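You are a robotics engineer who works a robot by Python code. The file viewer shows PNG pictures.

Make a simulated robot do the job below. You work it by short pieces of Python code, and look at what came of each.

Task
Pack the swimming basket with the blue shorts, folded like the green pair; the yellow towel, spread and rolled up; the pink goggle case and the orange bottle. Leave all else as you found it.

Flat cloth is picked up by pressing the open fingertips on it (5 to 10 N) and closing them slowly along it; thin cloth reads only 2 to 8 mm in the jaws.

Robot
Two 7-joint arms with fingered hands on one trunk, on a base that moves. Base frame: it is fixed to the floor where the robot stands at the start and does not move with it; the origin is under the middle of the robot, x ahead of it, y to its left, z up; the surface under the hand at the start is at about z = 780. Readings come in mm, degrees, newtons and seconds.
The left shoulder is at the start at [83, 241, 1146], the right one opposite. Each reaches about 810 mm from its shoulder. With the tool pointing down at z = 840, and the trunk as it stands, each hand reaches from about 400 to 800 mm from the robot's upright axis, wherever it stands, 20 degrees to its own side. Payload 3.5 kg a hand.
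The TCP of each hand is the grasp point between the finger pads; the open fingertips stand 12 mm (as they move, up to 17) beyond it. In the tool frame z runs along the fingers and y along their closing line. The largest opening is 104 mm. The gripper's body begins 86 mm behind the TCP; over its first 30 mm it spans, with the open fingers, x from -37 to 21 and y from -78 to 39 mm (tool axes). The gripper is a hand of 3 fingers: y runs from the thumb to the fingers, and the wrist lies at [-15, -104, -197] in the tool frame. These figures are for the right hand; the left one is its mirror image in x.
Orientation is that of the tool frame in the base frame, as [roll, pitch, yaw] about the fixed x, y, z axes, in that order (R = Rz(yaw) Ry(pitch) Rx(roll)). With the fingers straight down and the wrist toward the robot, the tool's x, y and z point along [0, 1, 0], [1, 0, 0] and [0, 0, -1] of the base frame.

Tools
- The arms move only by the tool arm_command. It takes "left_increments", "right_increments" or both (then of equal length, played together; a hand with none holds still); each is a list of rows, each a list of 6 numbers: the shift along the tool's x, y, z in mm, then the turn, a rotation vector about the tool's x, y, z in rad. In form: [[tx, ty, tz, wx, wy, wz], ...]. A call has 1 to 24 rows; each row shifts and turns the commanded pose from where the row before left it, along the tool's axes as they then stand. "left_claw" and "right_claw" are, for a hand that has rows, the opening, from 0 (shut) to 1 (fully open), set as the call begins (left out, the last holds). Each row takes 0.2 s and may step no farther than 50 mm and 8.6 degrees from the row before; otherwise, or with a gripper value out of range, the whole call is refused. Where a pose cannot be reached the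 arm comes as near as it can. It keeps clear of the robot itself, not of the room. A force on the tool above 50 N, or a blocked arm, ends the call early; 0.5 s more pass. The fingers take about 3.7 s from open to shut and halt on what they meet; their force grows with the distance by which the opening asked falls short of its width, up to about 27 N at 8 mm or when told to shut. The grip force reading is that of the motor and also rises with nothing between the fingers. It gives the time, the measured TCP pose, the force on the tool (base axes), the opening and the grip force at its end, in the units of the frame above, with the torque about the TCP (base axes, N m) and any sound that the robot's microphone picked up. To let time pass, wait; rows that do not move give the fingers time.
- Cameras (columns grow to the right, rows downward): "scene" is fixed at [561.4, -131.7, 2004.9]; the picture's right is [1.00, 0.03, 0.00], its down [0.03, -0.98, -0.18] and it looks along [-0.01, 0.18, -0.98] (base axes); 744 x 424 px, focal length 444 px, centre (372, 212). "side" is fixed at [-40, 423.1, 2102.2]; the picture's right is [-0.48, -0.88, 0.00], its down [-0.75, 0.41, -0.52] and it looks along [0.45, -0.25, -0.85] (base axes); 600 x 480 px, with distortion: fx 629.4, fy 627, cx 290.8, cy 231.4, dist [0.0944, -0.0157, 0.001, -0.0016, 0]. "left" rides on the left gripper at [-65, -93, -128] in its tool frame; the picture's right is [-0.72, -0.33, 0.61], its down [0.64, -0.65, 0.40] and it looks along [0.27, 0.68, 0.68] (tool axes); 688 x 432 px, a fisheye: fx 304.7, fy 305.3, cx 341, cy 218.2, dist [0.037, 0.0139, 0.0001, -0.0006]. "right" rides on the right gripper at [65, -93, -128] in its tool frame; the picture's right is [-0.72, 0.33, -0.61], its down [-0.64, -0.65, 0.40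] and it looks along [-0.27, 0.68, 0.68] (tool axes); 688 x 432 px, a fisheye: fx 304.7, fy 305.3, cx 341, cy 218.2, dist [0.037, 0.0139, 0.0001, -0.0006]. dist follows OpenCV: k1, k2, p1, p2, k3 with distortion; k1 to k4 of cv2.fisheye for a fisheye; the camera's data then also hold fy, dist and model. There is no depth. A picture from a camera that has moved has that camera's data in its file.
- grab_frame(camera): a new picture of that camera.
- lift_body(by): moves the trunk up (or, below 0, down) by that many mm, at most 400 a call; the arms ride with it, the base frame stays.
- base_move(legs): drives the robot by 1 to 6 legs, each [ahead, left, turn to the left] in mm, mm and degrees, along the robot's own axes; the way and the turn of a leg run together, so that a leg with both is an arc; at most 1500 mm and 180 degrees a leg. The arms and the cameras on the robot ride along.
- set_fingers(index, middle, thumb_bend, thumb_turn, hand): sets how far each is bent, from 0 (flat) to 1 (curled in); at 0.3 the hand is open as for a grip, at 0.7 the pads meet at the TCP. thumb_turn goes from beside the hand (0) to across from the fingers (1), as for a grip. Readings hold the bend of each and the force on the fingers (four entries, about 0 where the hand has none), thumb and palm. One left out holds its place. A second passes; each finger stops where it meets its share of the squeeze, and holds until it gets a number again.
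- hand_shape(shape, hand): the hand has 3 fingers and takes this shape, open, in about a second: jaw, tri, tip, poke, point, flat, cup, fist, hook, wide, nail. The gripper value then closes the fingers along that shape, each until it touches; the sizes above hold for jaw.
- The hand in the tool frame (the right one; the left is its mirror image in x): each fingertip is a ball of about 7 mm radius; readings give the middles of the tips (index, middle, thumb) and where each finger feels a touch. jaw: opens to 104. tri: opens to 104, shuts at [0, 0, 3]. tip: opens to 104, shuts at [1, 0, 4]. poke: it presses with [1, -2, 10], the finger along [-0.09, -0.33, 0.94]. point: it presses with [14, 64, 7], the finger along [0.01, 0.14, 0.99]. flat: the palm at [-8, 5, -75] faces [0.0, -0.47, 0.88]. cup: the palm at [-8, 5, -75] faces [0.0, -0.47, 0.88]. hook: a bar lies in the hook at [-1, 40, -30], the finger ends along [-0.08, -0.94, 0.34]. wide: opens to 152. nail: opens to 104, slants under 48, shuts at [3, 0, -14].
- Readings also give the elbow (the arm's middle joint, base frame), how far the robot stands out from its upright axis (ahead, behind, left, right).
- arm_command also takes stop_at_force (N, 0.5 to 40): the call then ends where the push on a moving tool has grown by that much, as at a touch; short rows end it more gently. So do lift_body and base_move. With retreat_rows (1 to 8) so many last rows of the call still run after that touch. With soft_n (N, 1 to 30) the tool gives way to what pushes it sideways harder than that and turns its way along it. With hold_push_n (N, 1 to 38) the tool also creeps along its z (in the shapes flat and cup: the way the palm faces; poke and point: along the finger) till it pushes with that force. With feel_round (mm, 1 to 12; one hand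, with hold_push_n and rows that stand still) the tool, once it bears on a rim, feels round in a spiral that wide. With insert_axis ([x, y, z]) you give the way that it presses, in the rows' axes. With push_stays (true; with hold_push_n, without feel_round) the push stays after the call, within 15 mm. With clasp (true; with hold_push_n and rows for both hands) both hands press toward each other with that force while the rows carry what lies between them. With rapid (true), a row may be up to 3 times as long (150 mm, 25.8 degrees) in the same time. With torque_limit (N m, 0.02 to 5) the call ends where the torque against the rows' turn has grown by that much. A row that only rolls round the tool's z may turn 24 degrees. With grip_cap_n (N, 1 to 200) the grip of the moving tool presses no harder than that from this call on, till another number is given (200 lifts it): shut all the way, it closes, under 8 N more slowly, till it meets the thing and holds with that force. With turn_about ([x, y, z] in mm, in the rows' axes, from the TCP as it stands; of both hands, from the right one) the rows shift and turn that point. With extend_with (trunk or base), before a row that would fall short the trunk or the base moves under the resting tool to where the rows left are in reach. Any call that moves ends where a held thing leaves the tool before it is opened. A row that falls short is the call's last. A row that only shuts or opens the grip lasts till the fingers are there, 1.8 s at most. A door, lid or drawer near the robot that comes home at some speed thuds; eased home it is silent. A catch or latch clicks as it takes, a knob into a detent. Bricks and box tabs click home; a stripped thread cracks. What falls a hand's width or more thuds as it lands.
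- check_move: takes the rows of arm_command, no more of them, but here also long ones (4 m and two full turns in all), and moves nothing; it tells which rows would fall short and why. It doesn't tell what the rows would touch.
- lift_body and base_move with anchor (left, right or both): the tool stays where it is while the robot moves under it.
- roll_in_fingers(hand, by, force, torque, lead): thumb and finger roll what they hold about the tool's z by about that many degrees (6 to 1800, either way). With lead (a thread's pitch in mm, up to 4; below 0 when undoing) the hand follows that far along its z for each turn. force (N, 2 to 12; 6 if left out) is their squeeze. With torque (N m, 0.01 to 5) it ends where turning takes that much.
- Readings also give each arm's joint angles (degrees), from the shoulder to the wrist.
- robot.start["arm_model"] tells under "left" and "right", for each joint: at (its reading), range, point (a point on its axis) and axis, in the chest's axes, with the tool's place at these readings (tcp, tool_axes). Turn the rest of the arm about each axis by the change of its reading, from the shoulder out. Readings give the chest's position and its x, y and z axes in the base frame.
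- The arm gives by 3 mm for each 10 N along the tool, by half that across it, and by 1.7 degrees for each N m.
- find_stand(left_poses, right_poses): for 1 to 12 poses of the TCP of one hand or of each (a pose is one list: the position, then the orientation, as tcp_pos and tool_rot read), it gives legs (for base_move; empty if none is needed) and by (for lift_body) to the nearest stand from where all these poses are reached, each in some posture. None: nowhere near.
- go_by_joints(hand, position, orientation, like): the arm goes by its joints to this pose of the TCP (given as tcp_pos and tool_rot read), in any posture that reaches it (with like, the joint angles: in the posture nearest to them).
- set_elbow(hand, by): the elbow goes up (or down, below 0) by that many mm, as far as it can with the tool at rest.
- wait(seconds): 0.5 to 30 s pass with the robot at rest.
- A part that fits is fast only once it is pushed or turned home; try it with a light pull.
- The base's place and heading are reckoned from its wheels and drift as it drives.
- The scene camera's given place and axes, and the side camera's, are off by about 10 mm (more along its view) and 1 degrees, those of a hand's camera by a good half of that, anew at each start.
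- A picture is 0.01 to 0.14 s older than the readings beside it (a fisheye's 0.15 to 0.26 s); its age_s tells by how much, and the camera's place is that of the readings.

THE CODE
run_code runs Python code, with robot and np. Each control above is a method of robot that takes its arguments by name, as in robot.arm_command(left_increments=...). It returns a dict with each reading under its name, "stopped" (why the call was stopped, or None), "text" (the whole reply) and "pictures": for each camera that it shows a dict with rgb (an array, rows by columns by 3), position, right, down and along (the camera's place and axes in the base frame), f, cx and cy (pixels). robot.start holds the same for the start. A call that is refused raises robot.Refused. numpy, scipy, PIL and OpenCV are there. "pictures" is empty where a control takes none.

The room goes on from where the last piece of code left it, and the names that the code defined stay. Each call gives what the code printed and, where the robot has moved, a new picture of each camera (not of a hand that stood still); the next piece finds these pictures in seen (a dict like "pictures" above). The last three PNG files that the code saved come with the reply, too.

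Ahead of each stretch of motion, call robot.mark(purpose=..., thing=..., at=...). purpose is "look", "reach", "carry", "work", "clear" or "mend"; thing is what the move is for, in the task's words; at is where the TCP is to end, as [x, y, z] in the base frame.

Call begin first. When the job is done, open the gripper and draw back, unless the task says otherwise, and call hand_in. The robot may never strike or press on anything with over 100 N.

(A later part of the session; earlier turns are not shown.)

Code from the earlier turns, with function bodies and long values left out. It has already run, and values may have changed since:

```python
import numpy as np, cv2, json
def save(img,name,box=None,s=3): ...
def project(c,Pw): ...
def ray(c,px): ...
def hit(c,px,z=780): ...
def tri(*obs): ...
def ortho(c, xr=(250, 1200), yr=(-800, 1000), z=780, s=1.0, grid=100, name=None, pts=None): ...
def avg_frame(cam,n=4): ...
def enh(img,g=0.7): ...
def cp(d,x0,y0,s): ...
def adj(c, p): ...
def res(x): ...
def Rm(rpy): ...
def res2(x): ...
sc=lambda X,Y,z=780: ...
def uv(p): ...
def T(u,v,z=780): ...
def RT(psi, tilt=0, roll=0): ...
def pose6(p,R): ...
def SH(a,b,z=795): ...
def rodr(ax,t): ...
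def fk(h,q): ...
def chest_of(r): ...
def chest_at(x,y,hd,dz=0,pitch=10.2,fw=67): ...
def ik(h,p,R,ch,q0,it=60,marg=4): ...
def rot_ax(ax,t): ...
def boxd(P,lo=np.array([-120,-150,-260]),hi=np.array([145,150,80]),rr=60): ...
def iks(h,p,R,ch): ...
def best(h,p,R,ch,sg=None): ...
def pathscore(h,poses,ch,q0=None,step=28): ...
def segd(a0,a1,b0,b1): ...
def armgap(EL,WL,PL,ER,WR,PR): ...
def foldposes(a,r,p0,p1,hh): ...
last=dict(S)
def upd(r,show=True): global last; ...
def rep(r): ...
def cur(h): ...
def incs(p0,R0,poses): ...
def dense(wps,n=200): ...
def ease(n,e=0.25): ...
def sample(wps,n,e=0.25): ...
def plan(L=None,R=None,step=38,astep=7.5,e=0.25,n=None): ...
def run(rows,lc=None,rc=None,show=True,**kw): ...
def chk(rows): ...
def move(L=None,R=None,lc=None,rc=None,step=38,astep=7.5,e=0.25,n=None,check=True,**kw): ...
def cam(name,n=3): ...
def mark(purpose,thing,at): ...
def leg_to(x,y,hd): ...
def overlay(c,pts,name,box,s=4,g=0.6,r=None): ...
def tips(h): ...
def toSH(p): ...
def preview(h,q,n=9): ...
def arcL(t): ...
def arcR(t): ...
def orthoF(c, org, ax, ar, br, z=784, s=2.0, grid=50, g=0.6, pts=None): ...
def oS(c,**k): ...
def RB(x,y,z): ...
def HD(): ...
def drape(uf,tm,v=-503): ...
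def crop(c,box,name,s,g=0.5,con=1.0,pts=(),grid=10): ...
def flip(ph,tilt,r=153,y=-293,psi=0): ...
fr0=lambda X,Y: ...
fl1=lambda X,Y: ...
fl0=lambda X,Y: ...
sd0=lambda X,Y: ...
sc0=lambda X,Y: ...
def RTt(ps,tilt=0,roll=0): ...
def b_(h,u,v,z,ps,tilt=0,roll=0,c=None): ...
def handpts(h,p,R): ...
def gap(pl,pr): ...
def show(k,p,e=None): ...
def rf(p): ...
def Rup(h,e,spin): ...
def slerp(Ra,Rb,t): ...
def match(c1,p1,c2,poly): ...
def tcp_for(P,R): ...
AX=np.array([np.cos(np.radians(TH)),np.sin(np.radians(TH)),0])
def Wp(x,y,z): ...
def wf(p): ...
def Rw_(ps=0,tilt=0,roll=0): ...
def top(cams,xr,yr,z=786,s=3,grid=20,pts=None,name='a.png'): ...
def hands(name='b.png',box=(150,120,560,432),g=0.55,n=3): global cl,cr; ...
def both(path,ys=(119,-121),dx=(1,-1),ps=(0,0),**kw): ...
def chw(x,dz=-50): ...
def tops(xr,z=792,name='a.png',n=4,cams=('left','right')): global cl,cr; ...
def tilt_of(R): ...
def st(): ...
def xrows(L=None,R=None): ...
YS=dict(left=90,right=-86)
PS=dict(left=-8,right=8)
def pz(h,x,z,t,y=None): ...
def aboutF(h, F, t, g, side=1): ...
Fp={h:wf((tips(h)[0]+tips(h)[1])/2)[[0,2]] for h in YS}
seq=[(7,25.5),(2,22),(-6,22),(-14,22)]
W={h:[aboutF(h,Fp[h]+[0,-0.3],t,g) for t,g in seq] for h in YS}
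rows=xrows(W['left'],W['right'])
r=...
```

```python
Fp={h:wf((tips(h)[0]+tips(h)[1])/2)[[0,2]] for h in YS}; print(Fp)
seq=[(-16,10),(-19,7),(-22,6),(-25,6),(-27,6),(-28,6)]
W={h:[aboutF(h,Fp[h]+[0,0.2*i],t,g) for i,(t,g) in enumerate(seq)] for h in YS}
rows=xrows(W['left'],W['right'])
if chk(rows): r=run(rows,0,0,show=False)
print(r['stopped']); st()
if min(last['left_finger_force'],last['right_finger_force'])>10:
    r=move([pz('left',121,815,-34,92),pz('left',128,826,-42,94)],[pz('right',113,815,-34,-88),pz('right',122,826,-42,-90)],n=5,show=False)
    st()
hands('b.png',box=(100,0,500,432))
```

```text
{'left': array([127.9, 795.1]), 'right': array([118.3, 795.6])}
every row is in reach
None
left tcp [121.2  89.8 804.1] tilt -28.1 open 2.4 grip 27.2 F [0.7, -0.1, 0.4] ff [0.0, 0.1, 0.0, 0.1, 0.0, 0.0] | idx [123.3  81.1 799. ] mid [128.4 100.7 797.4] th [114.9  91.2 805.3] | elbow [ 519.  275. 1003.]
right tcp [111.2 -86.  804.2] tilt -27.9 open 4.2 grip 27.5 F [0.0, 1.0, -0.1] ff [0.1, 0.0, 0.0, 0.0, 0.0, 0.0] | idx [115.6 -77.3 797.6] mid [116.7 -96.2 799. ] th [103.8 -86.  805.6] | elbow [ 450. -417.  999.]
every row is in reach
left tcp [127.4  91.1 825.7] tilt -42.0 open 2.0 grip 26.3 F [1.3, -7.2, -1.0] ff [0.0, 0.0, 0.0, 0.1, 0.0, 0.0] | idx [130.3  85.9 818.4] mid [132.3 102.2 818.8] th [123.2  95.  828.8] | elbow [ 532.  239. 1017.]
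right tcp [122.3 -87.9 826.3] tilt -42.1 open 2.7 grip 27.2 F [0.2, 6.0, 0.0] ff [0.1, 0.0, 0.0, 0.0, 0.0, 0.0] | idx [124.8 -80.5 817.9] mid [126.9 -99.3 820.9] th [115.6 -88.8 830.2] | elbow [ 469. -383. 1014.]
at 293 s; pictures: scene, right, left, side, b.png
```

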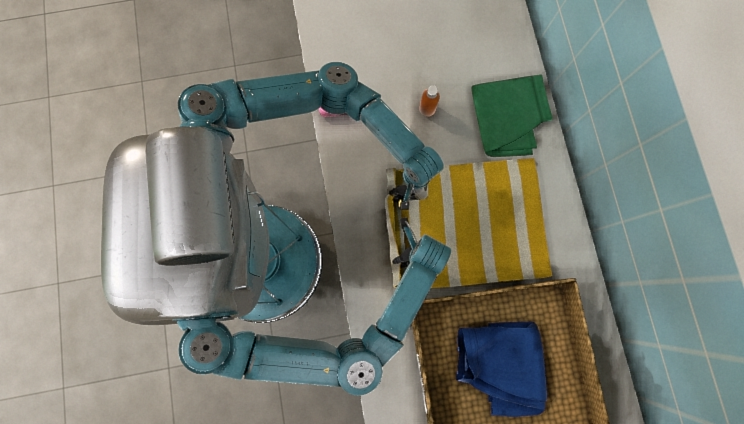

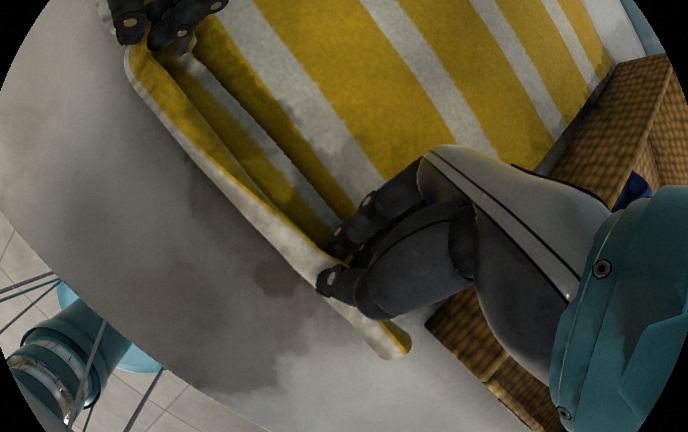

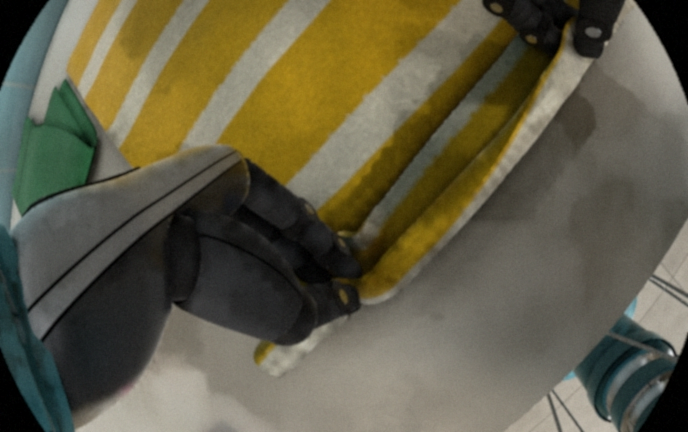

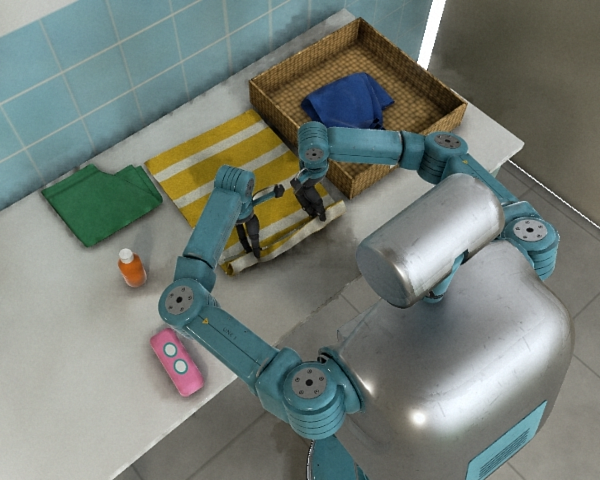

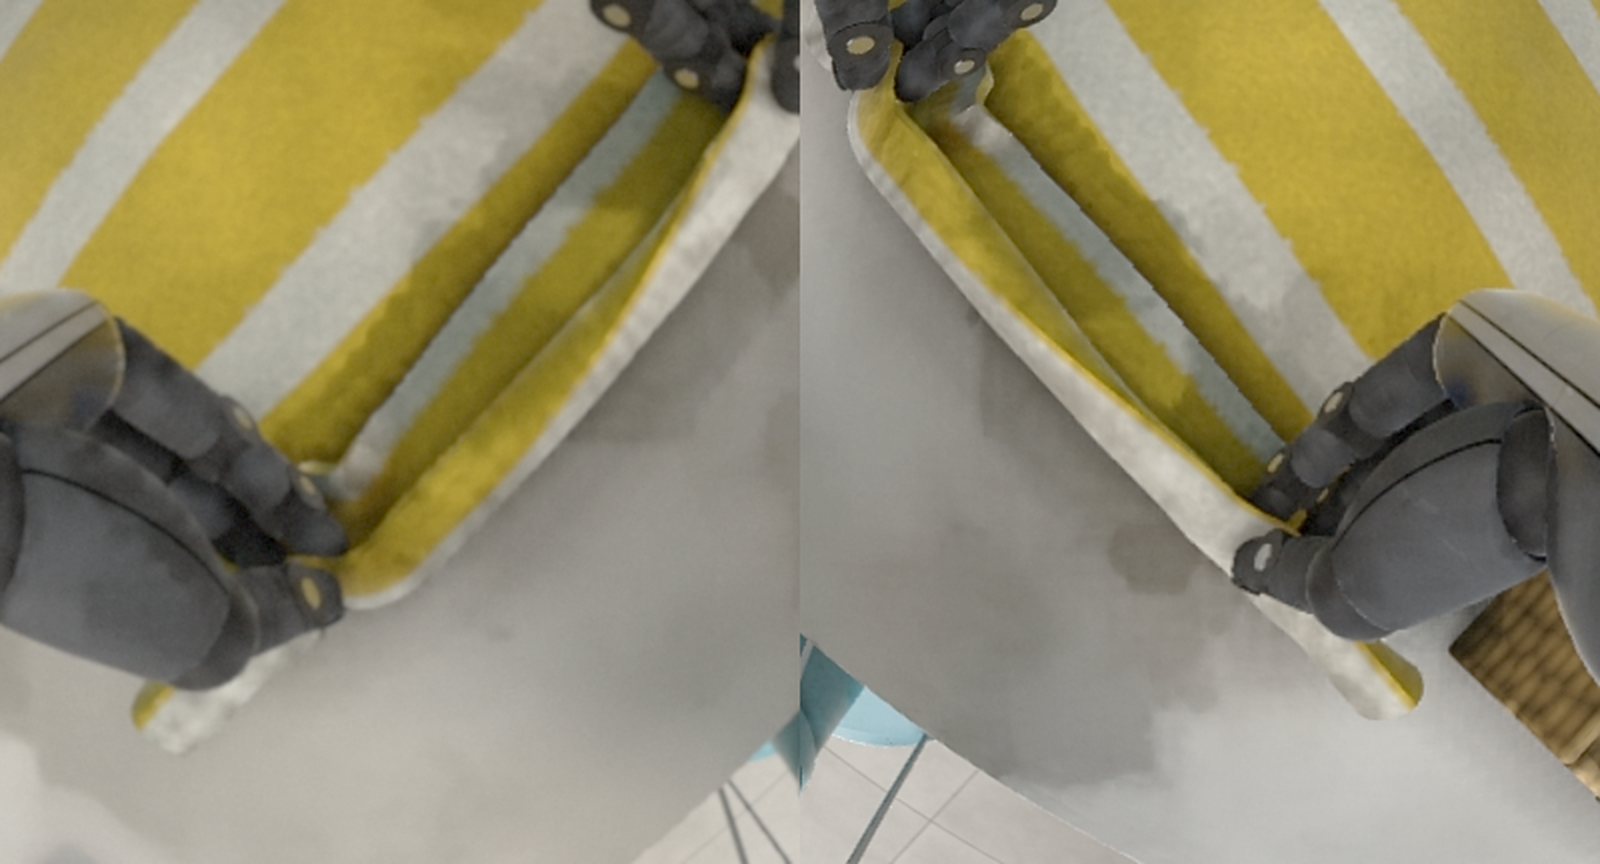

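```python
cs=cam('scene',5); sd=cam('side',5)
f1=crop(sd,(200,170,370,300),'a.png',9,g=0.7)
top([cs],(40,260),(-200,200),z=800,s=4,grid=20,name='c.png',pts=tips('left')+tips('right'))
tops((40,220),z=820,name='b.png')
```

```text
at 293 s; pictures: a.png, c.png, b.png
```

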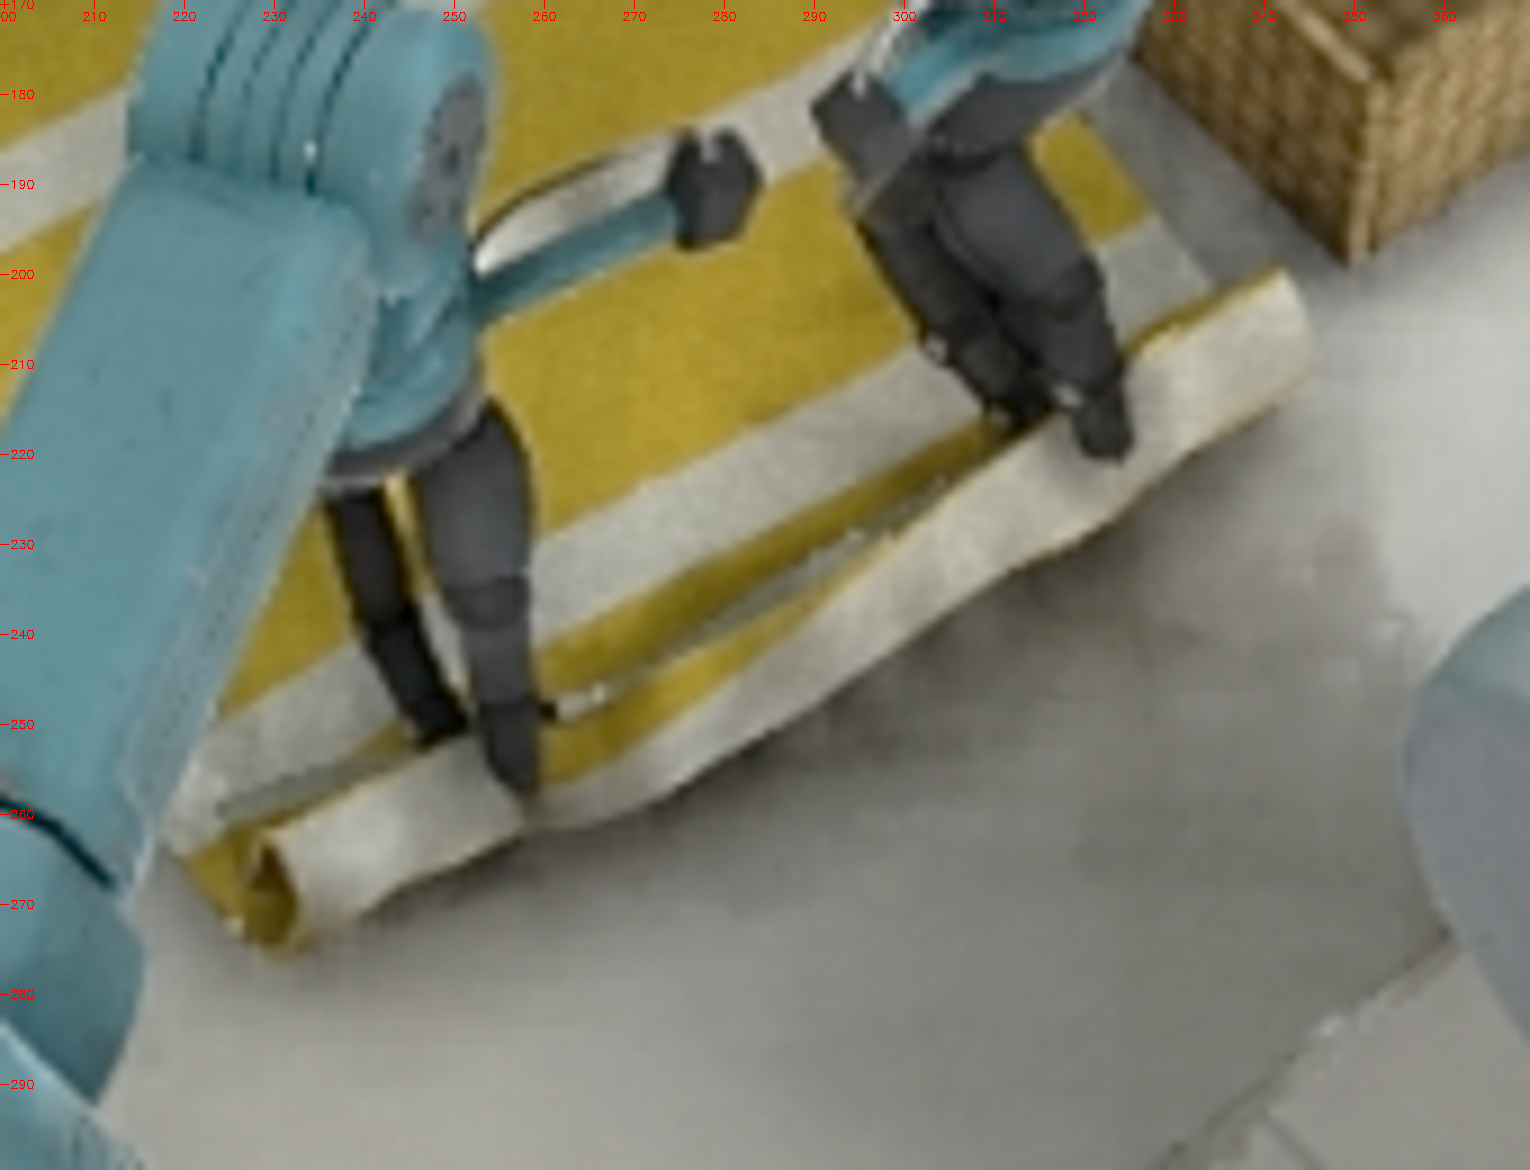

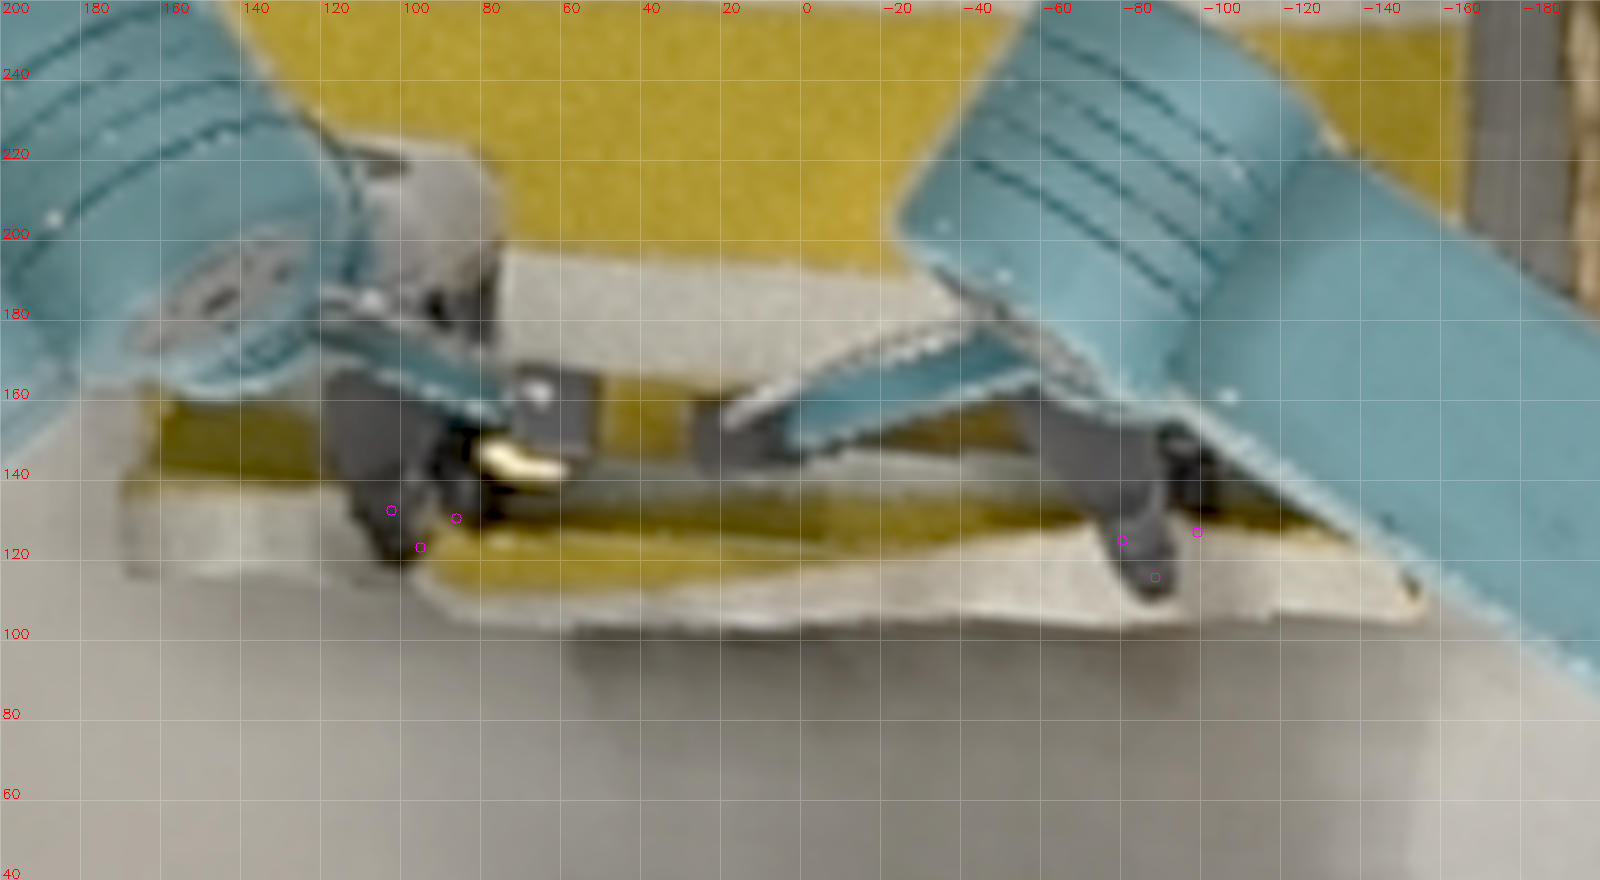

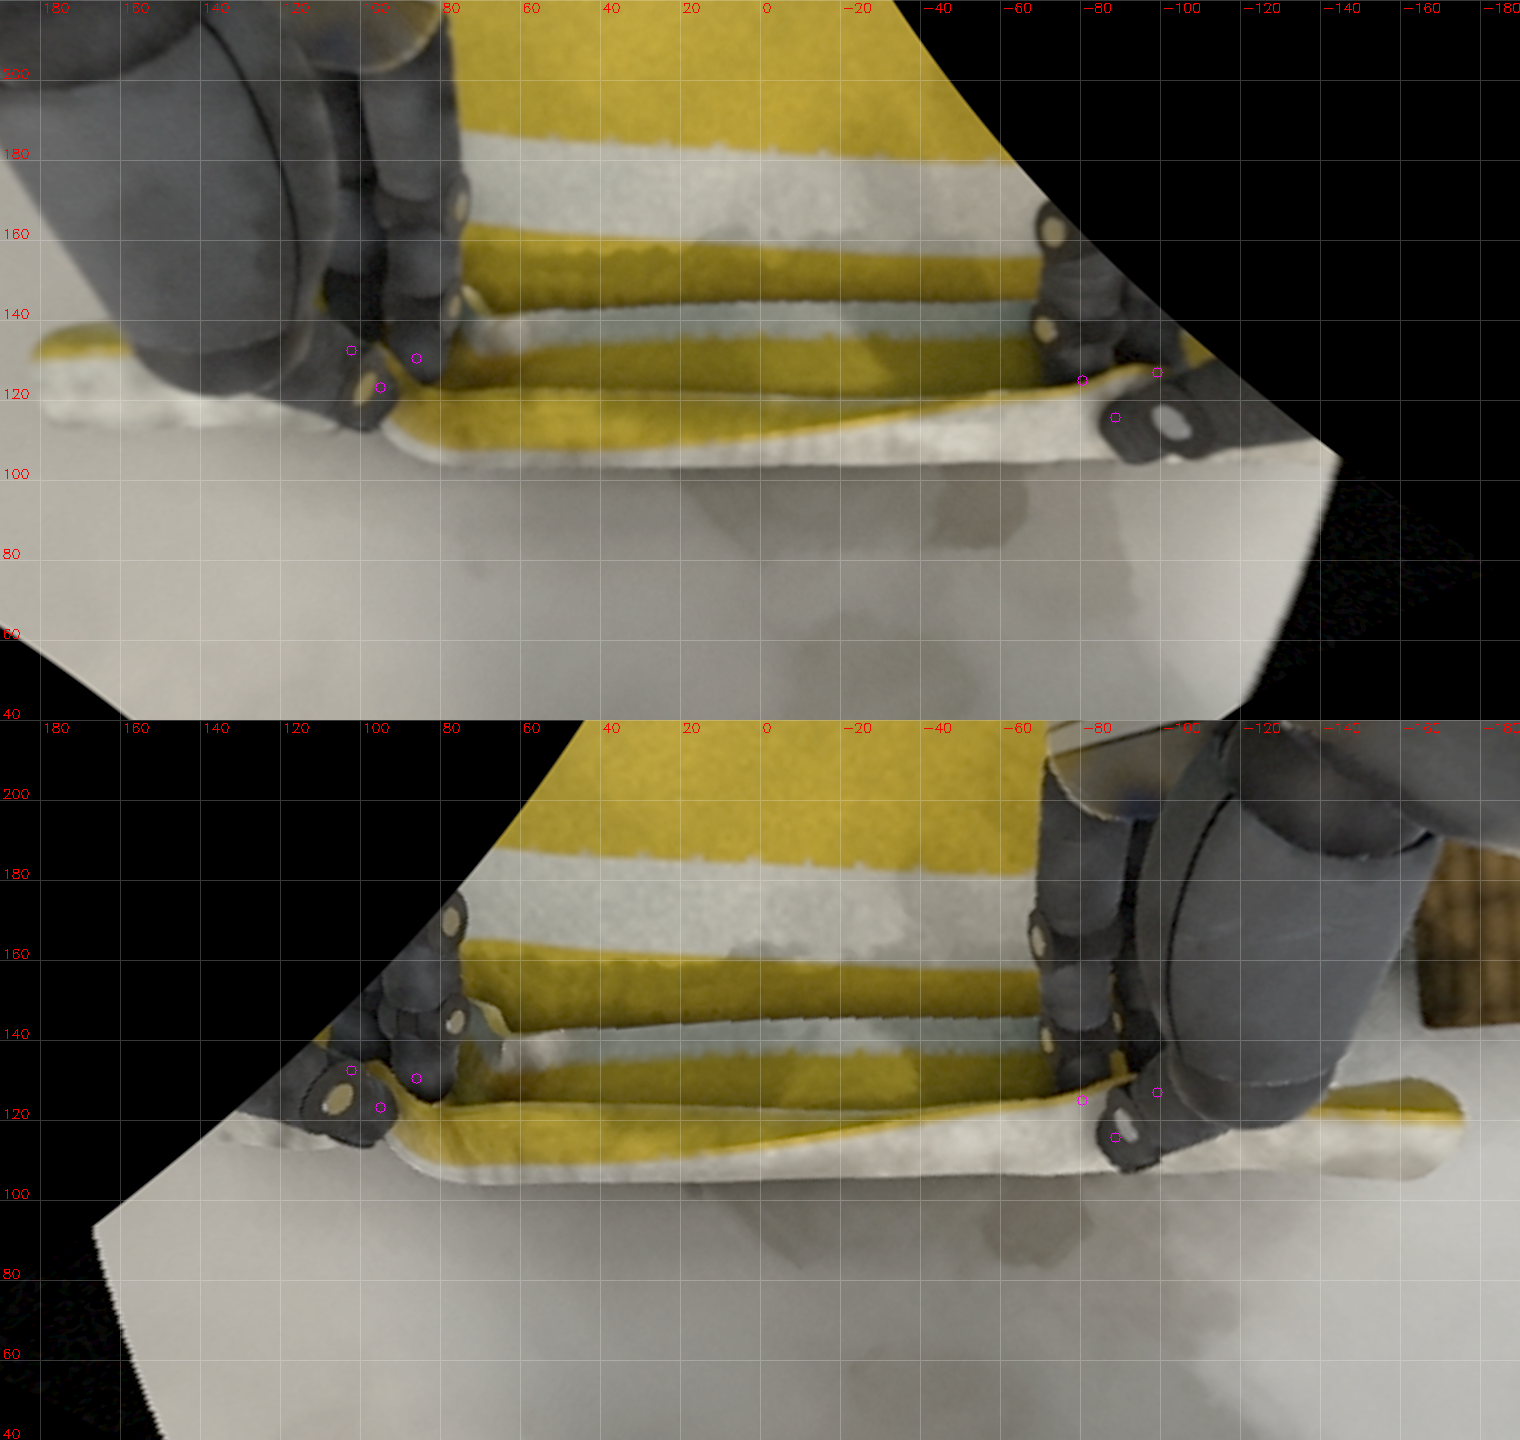

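```python
mark('work','yellow towel',Wp(152,90,808))
r=move([pz('left',143,822,-47,90.2),pz('left',152,808.5,-48,89.6)],[pz('right',139,822,-47,-87.1),pz('right',147,808.5,-48,-86.5)],n=6,show=False)
print(r['stopped']); st()
cs=cam('scene',5); sd=cam('side',5)
f1=crop(sd,(200,170,370,300),'a.png',7,g=0.7)
tops((80,220),z=805,name='c.png')
hands('b.png',box=(100,0,500,432))
```

```text
every row is in reach
None
left tcp [152.4  91.1 809.1] tilt -47.9 open 1.2 grip 27.6 F [1.2, -4.4, 0.9] ff [0.0, 0.0, 0.0, 0.1, 0.1, 0.1] | idx [153.2  83.5 801.4] mid [156.6 102.3 802. ] th [147.7  92.9 812.6] | elbow [ 536.  196. 1020.]
right tcp [146.4 -87.5 809.1] tilt -47.8 open 2.7 grip 26.9 F [0.8, 4.0, -0.2] ff [0.1, 0.0, 0.0, 0.0, 0.0, 0.1] | idx [148.2 -81.3 801.5] mid [150.3 -99.  803.6] th [140.1 -88.3 813.7] | elbow [ 482. -345. 1016.]
at 295 s; pictures: scene, right, left, side, a.png, c.png, b.png
```

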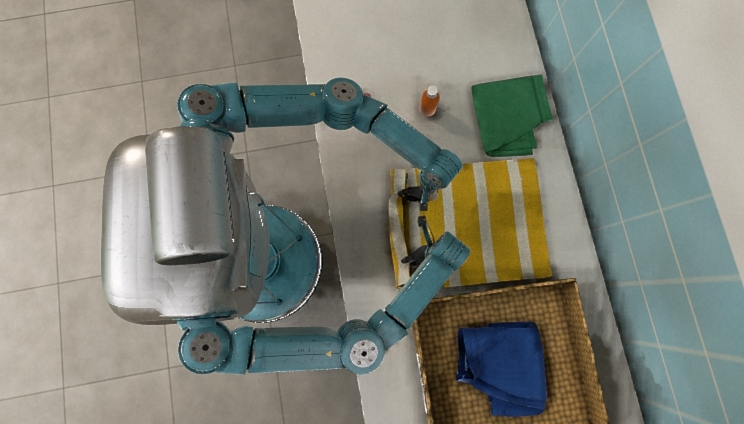

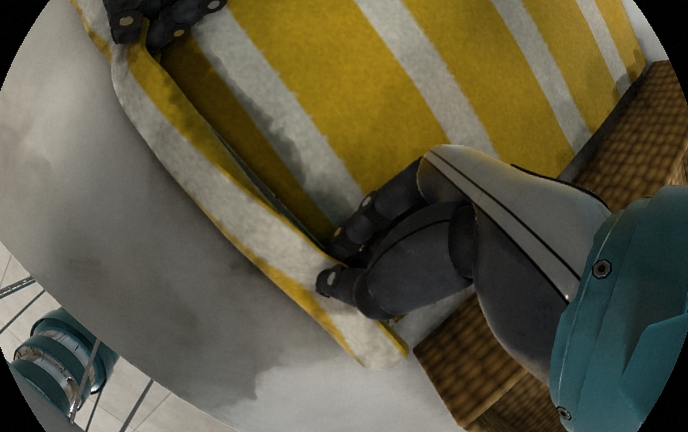

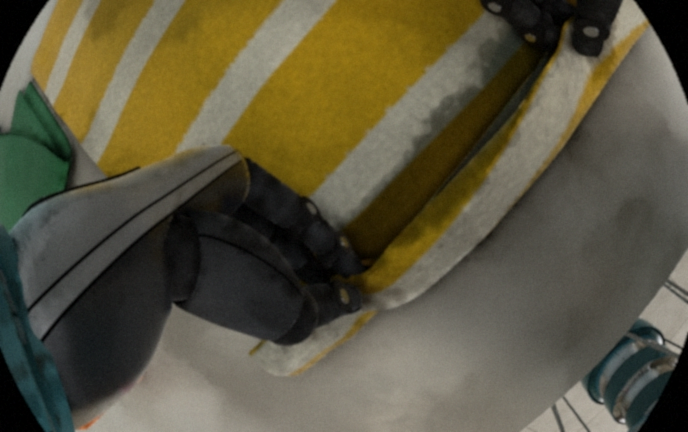

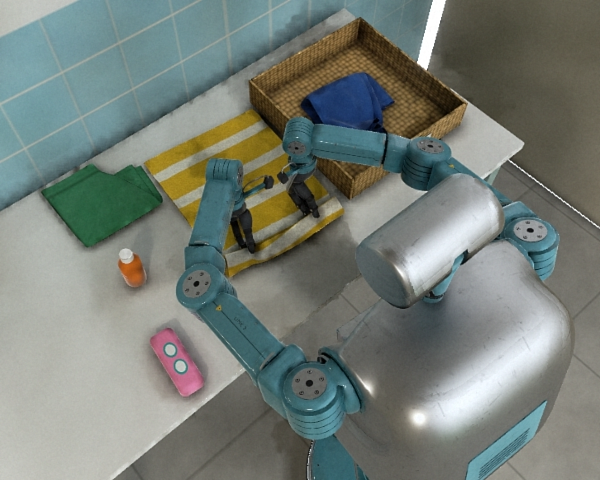

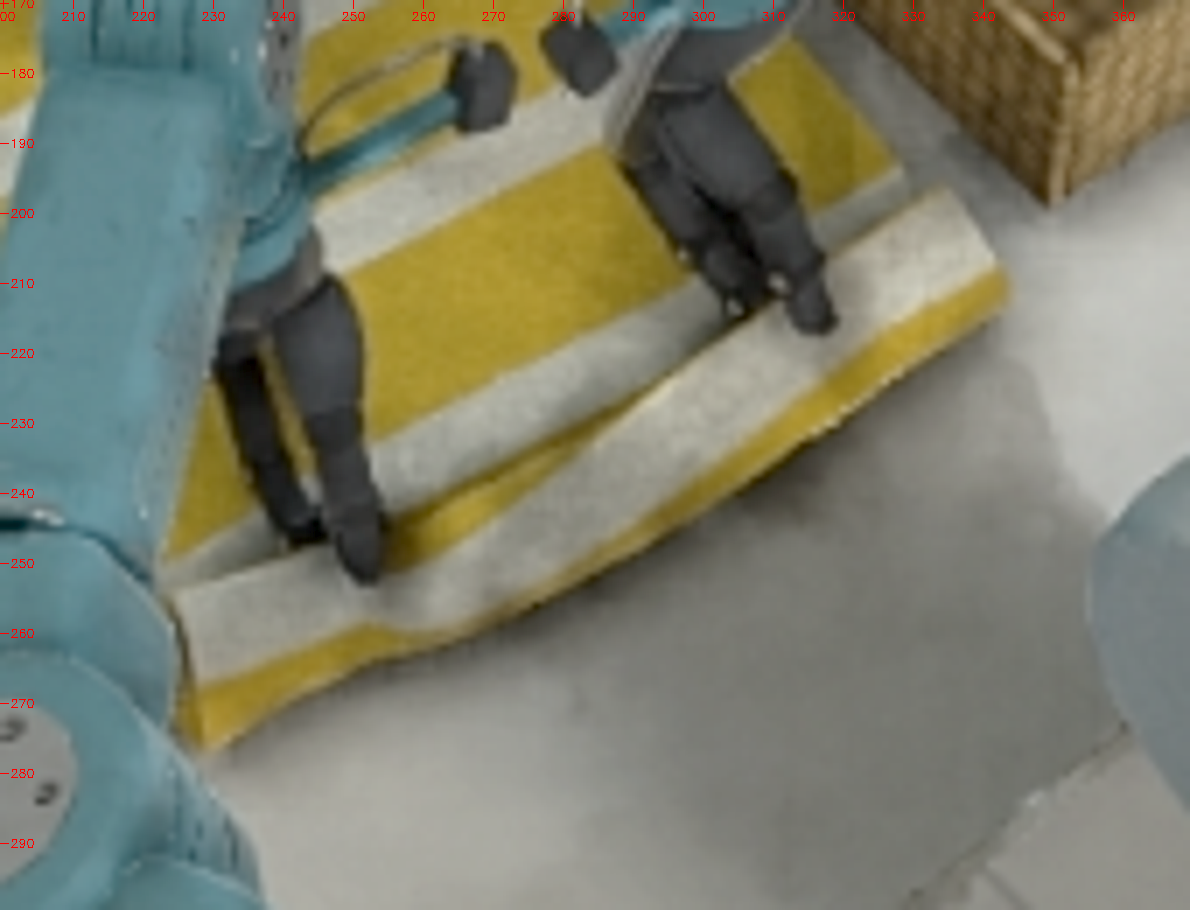

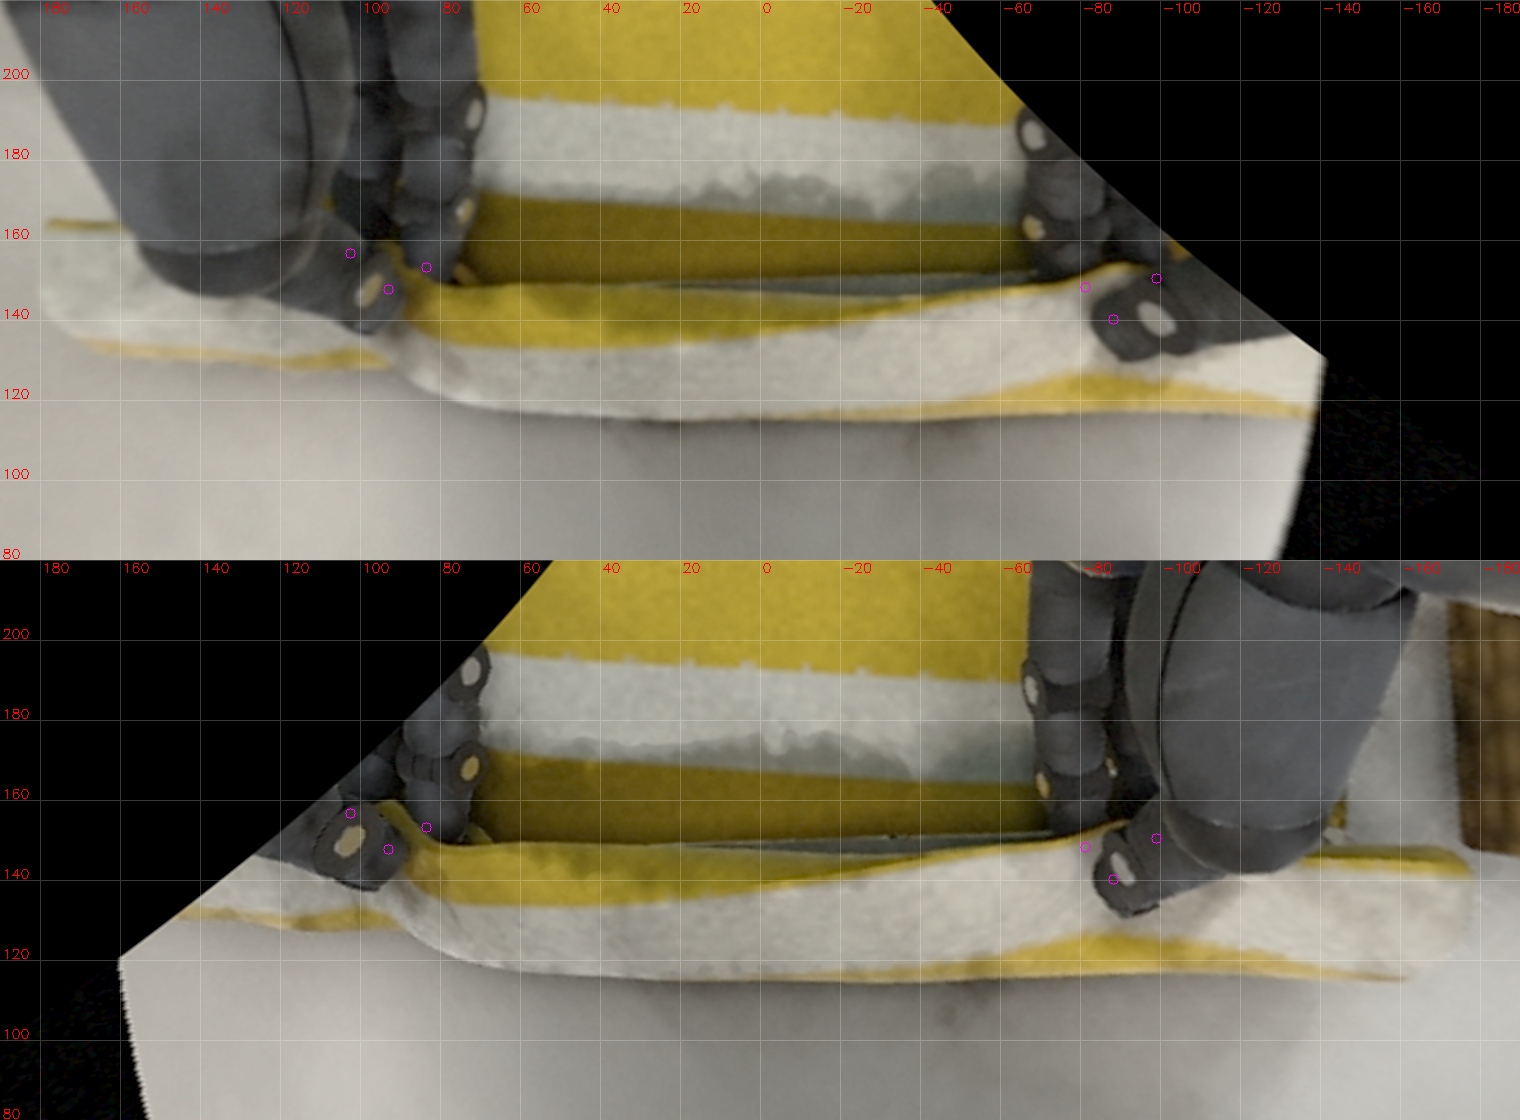

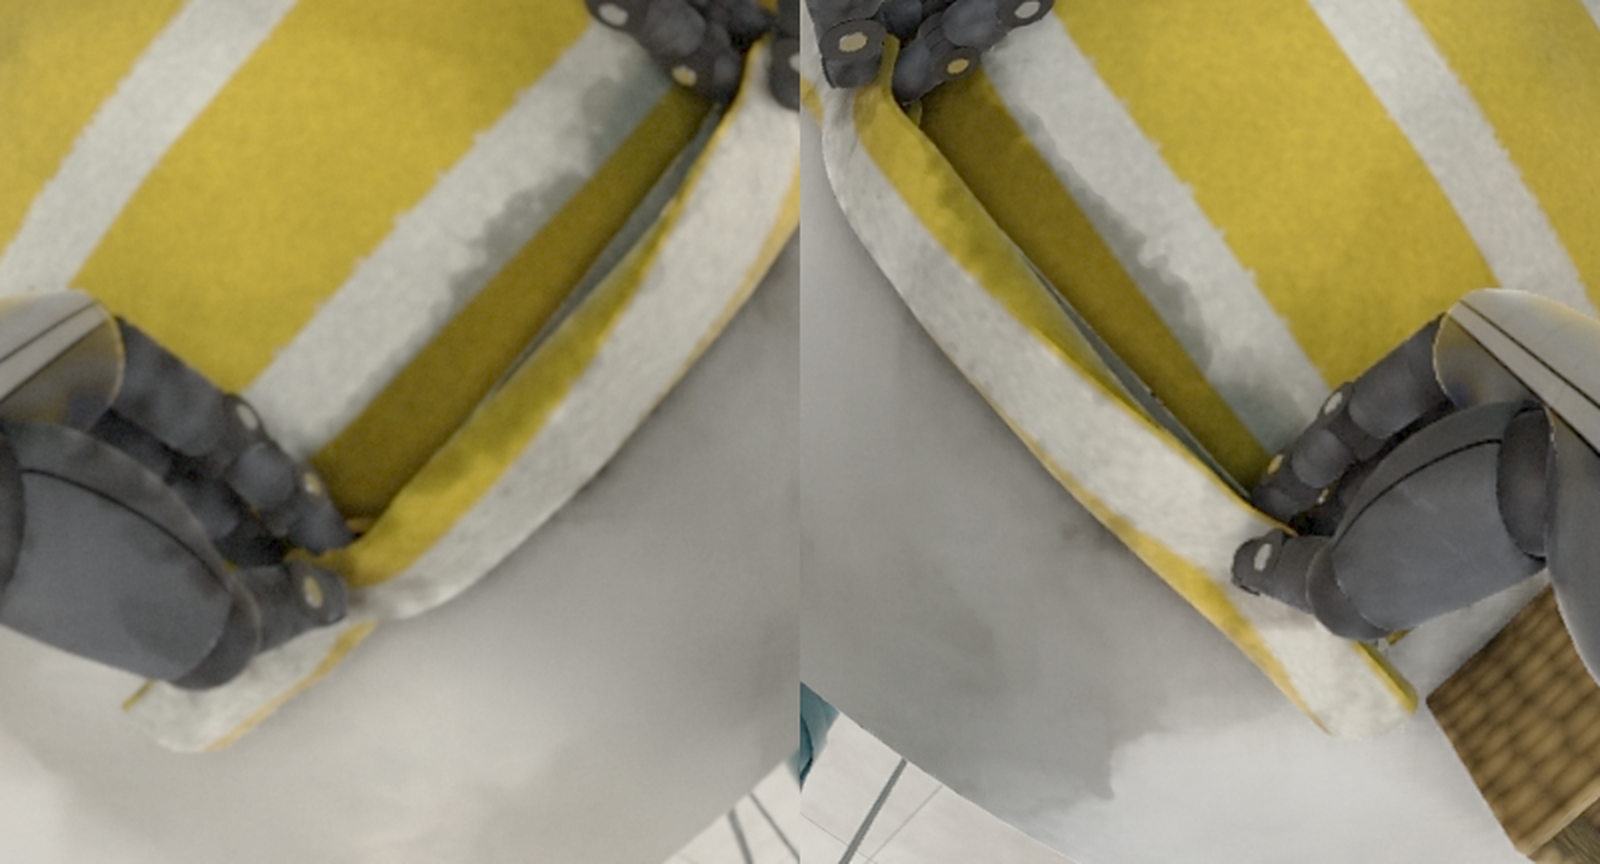

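```python
Tb={h:wf(tips(h)[2])[[0,2]] for h in YS}; print(Tb)
seq=[(-45,8,3,814.5),(-38,13.5,6,815),(-30,19,8,814.5),(-22,25,10,813),(-14,30,12,811),(-7,36,13,808),(-2,41,14,806),(0,44,14,805)]
W={h:[aboutF(h,(Tb[h][0]+dx,z),t,g,-1) for t,g,dx,z in seq] for h in YS}
rows=xrows(W['left'],W['right'])
if chk(rows): r=run(rows,44/104,44/104,show=False)
print(r['stopped']); st()
cs=cam('scene',5); sd=cam('side',5)
f1=crop(sd,(200,170,370,300),'a.png',7,g=0.7)
tops((80,220),z=800,name='c.png')
hands('b.png',box=(100,0,500,432))
```

```text
{'left': array([147.7, 812.6]), 'right': array([140.1, 813.7])}
every row is in reach
None
left tcp [190.6  91.3 808.5] tilt -0.1 open 44.9 grip 0.1 F [-1.1, 1.0, 0.7] ff [0.0, 0.0, 0.0, 0.0, 0.0, 0.0] | idx [219.   81.2 804.7] mid [220.3  97.9 804.7] th [160.8  94.5 806. ] | elbow [508. 303. 996.]
right tcp [183.5 -87.5 807.4] tilt -0.3 open 45.2 grip 0.0 F [-0.3, 0.0, 0.0] ff [0.1, 0.1, 0.0, 0.0, 0.0, 0.0] | idx [211.4 -77.4 803. ] mid [213.5 -94.2 803.4] th [153.7 -91.2 804.9] | elbow [ 434. -440.  993.]
at 296 s; pictures: scene, right, left, side, a.png, c.png, b.png
```

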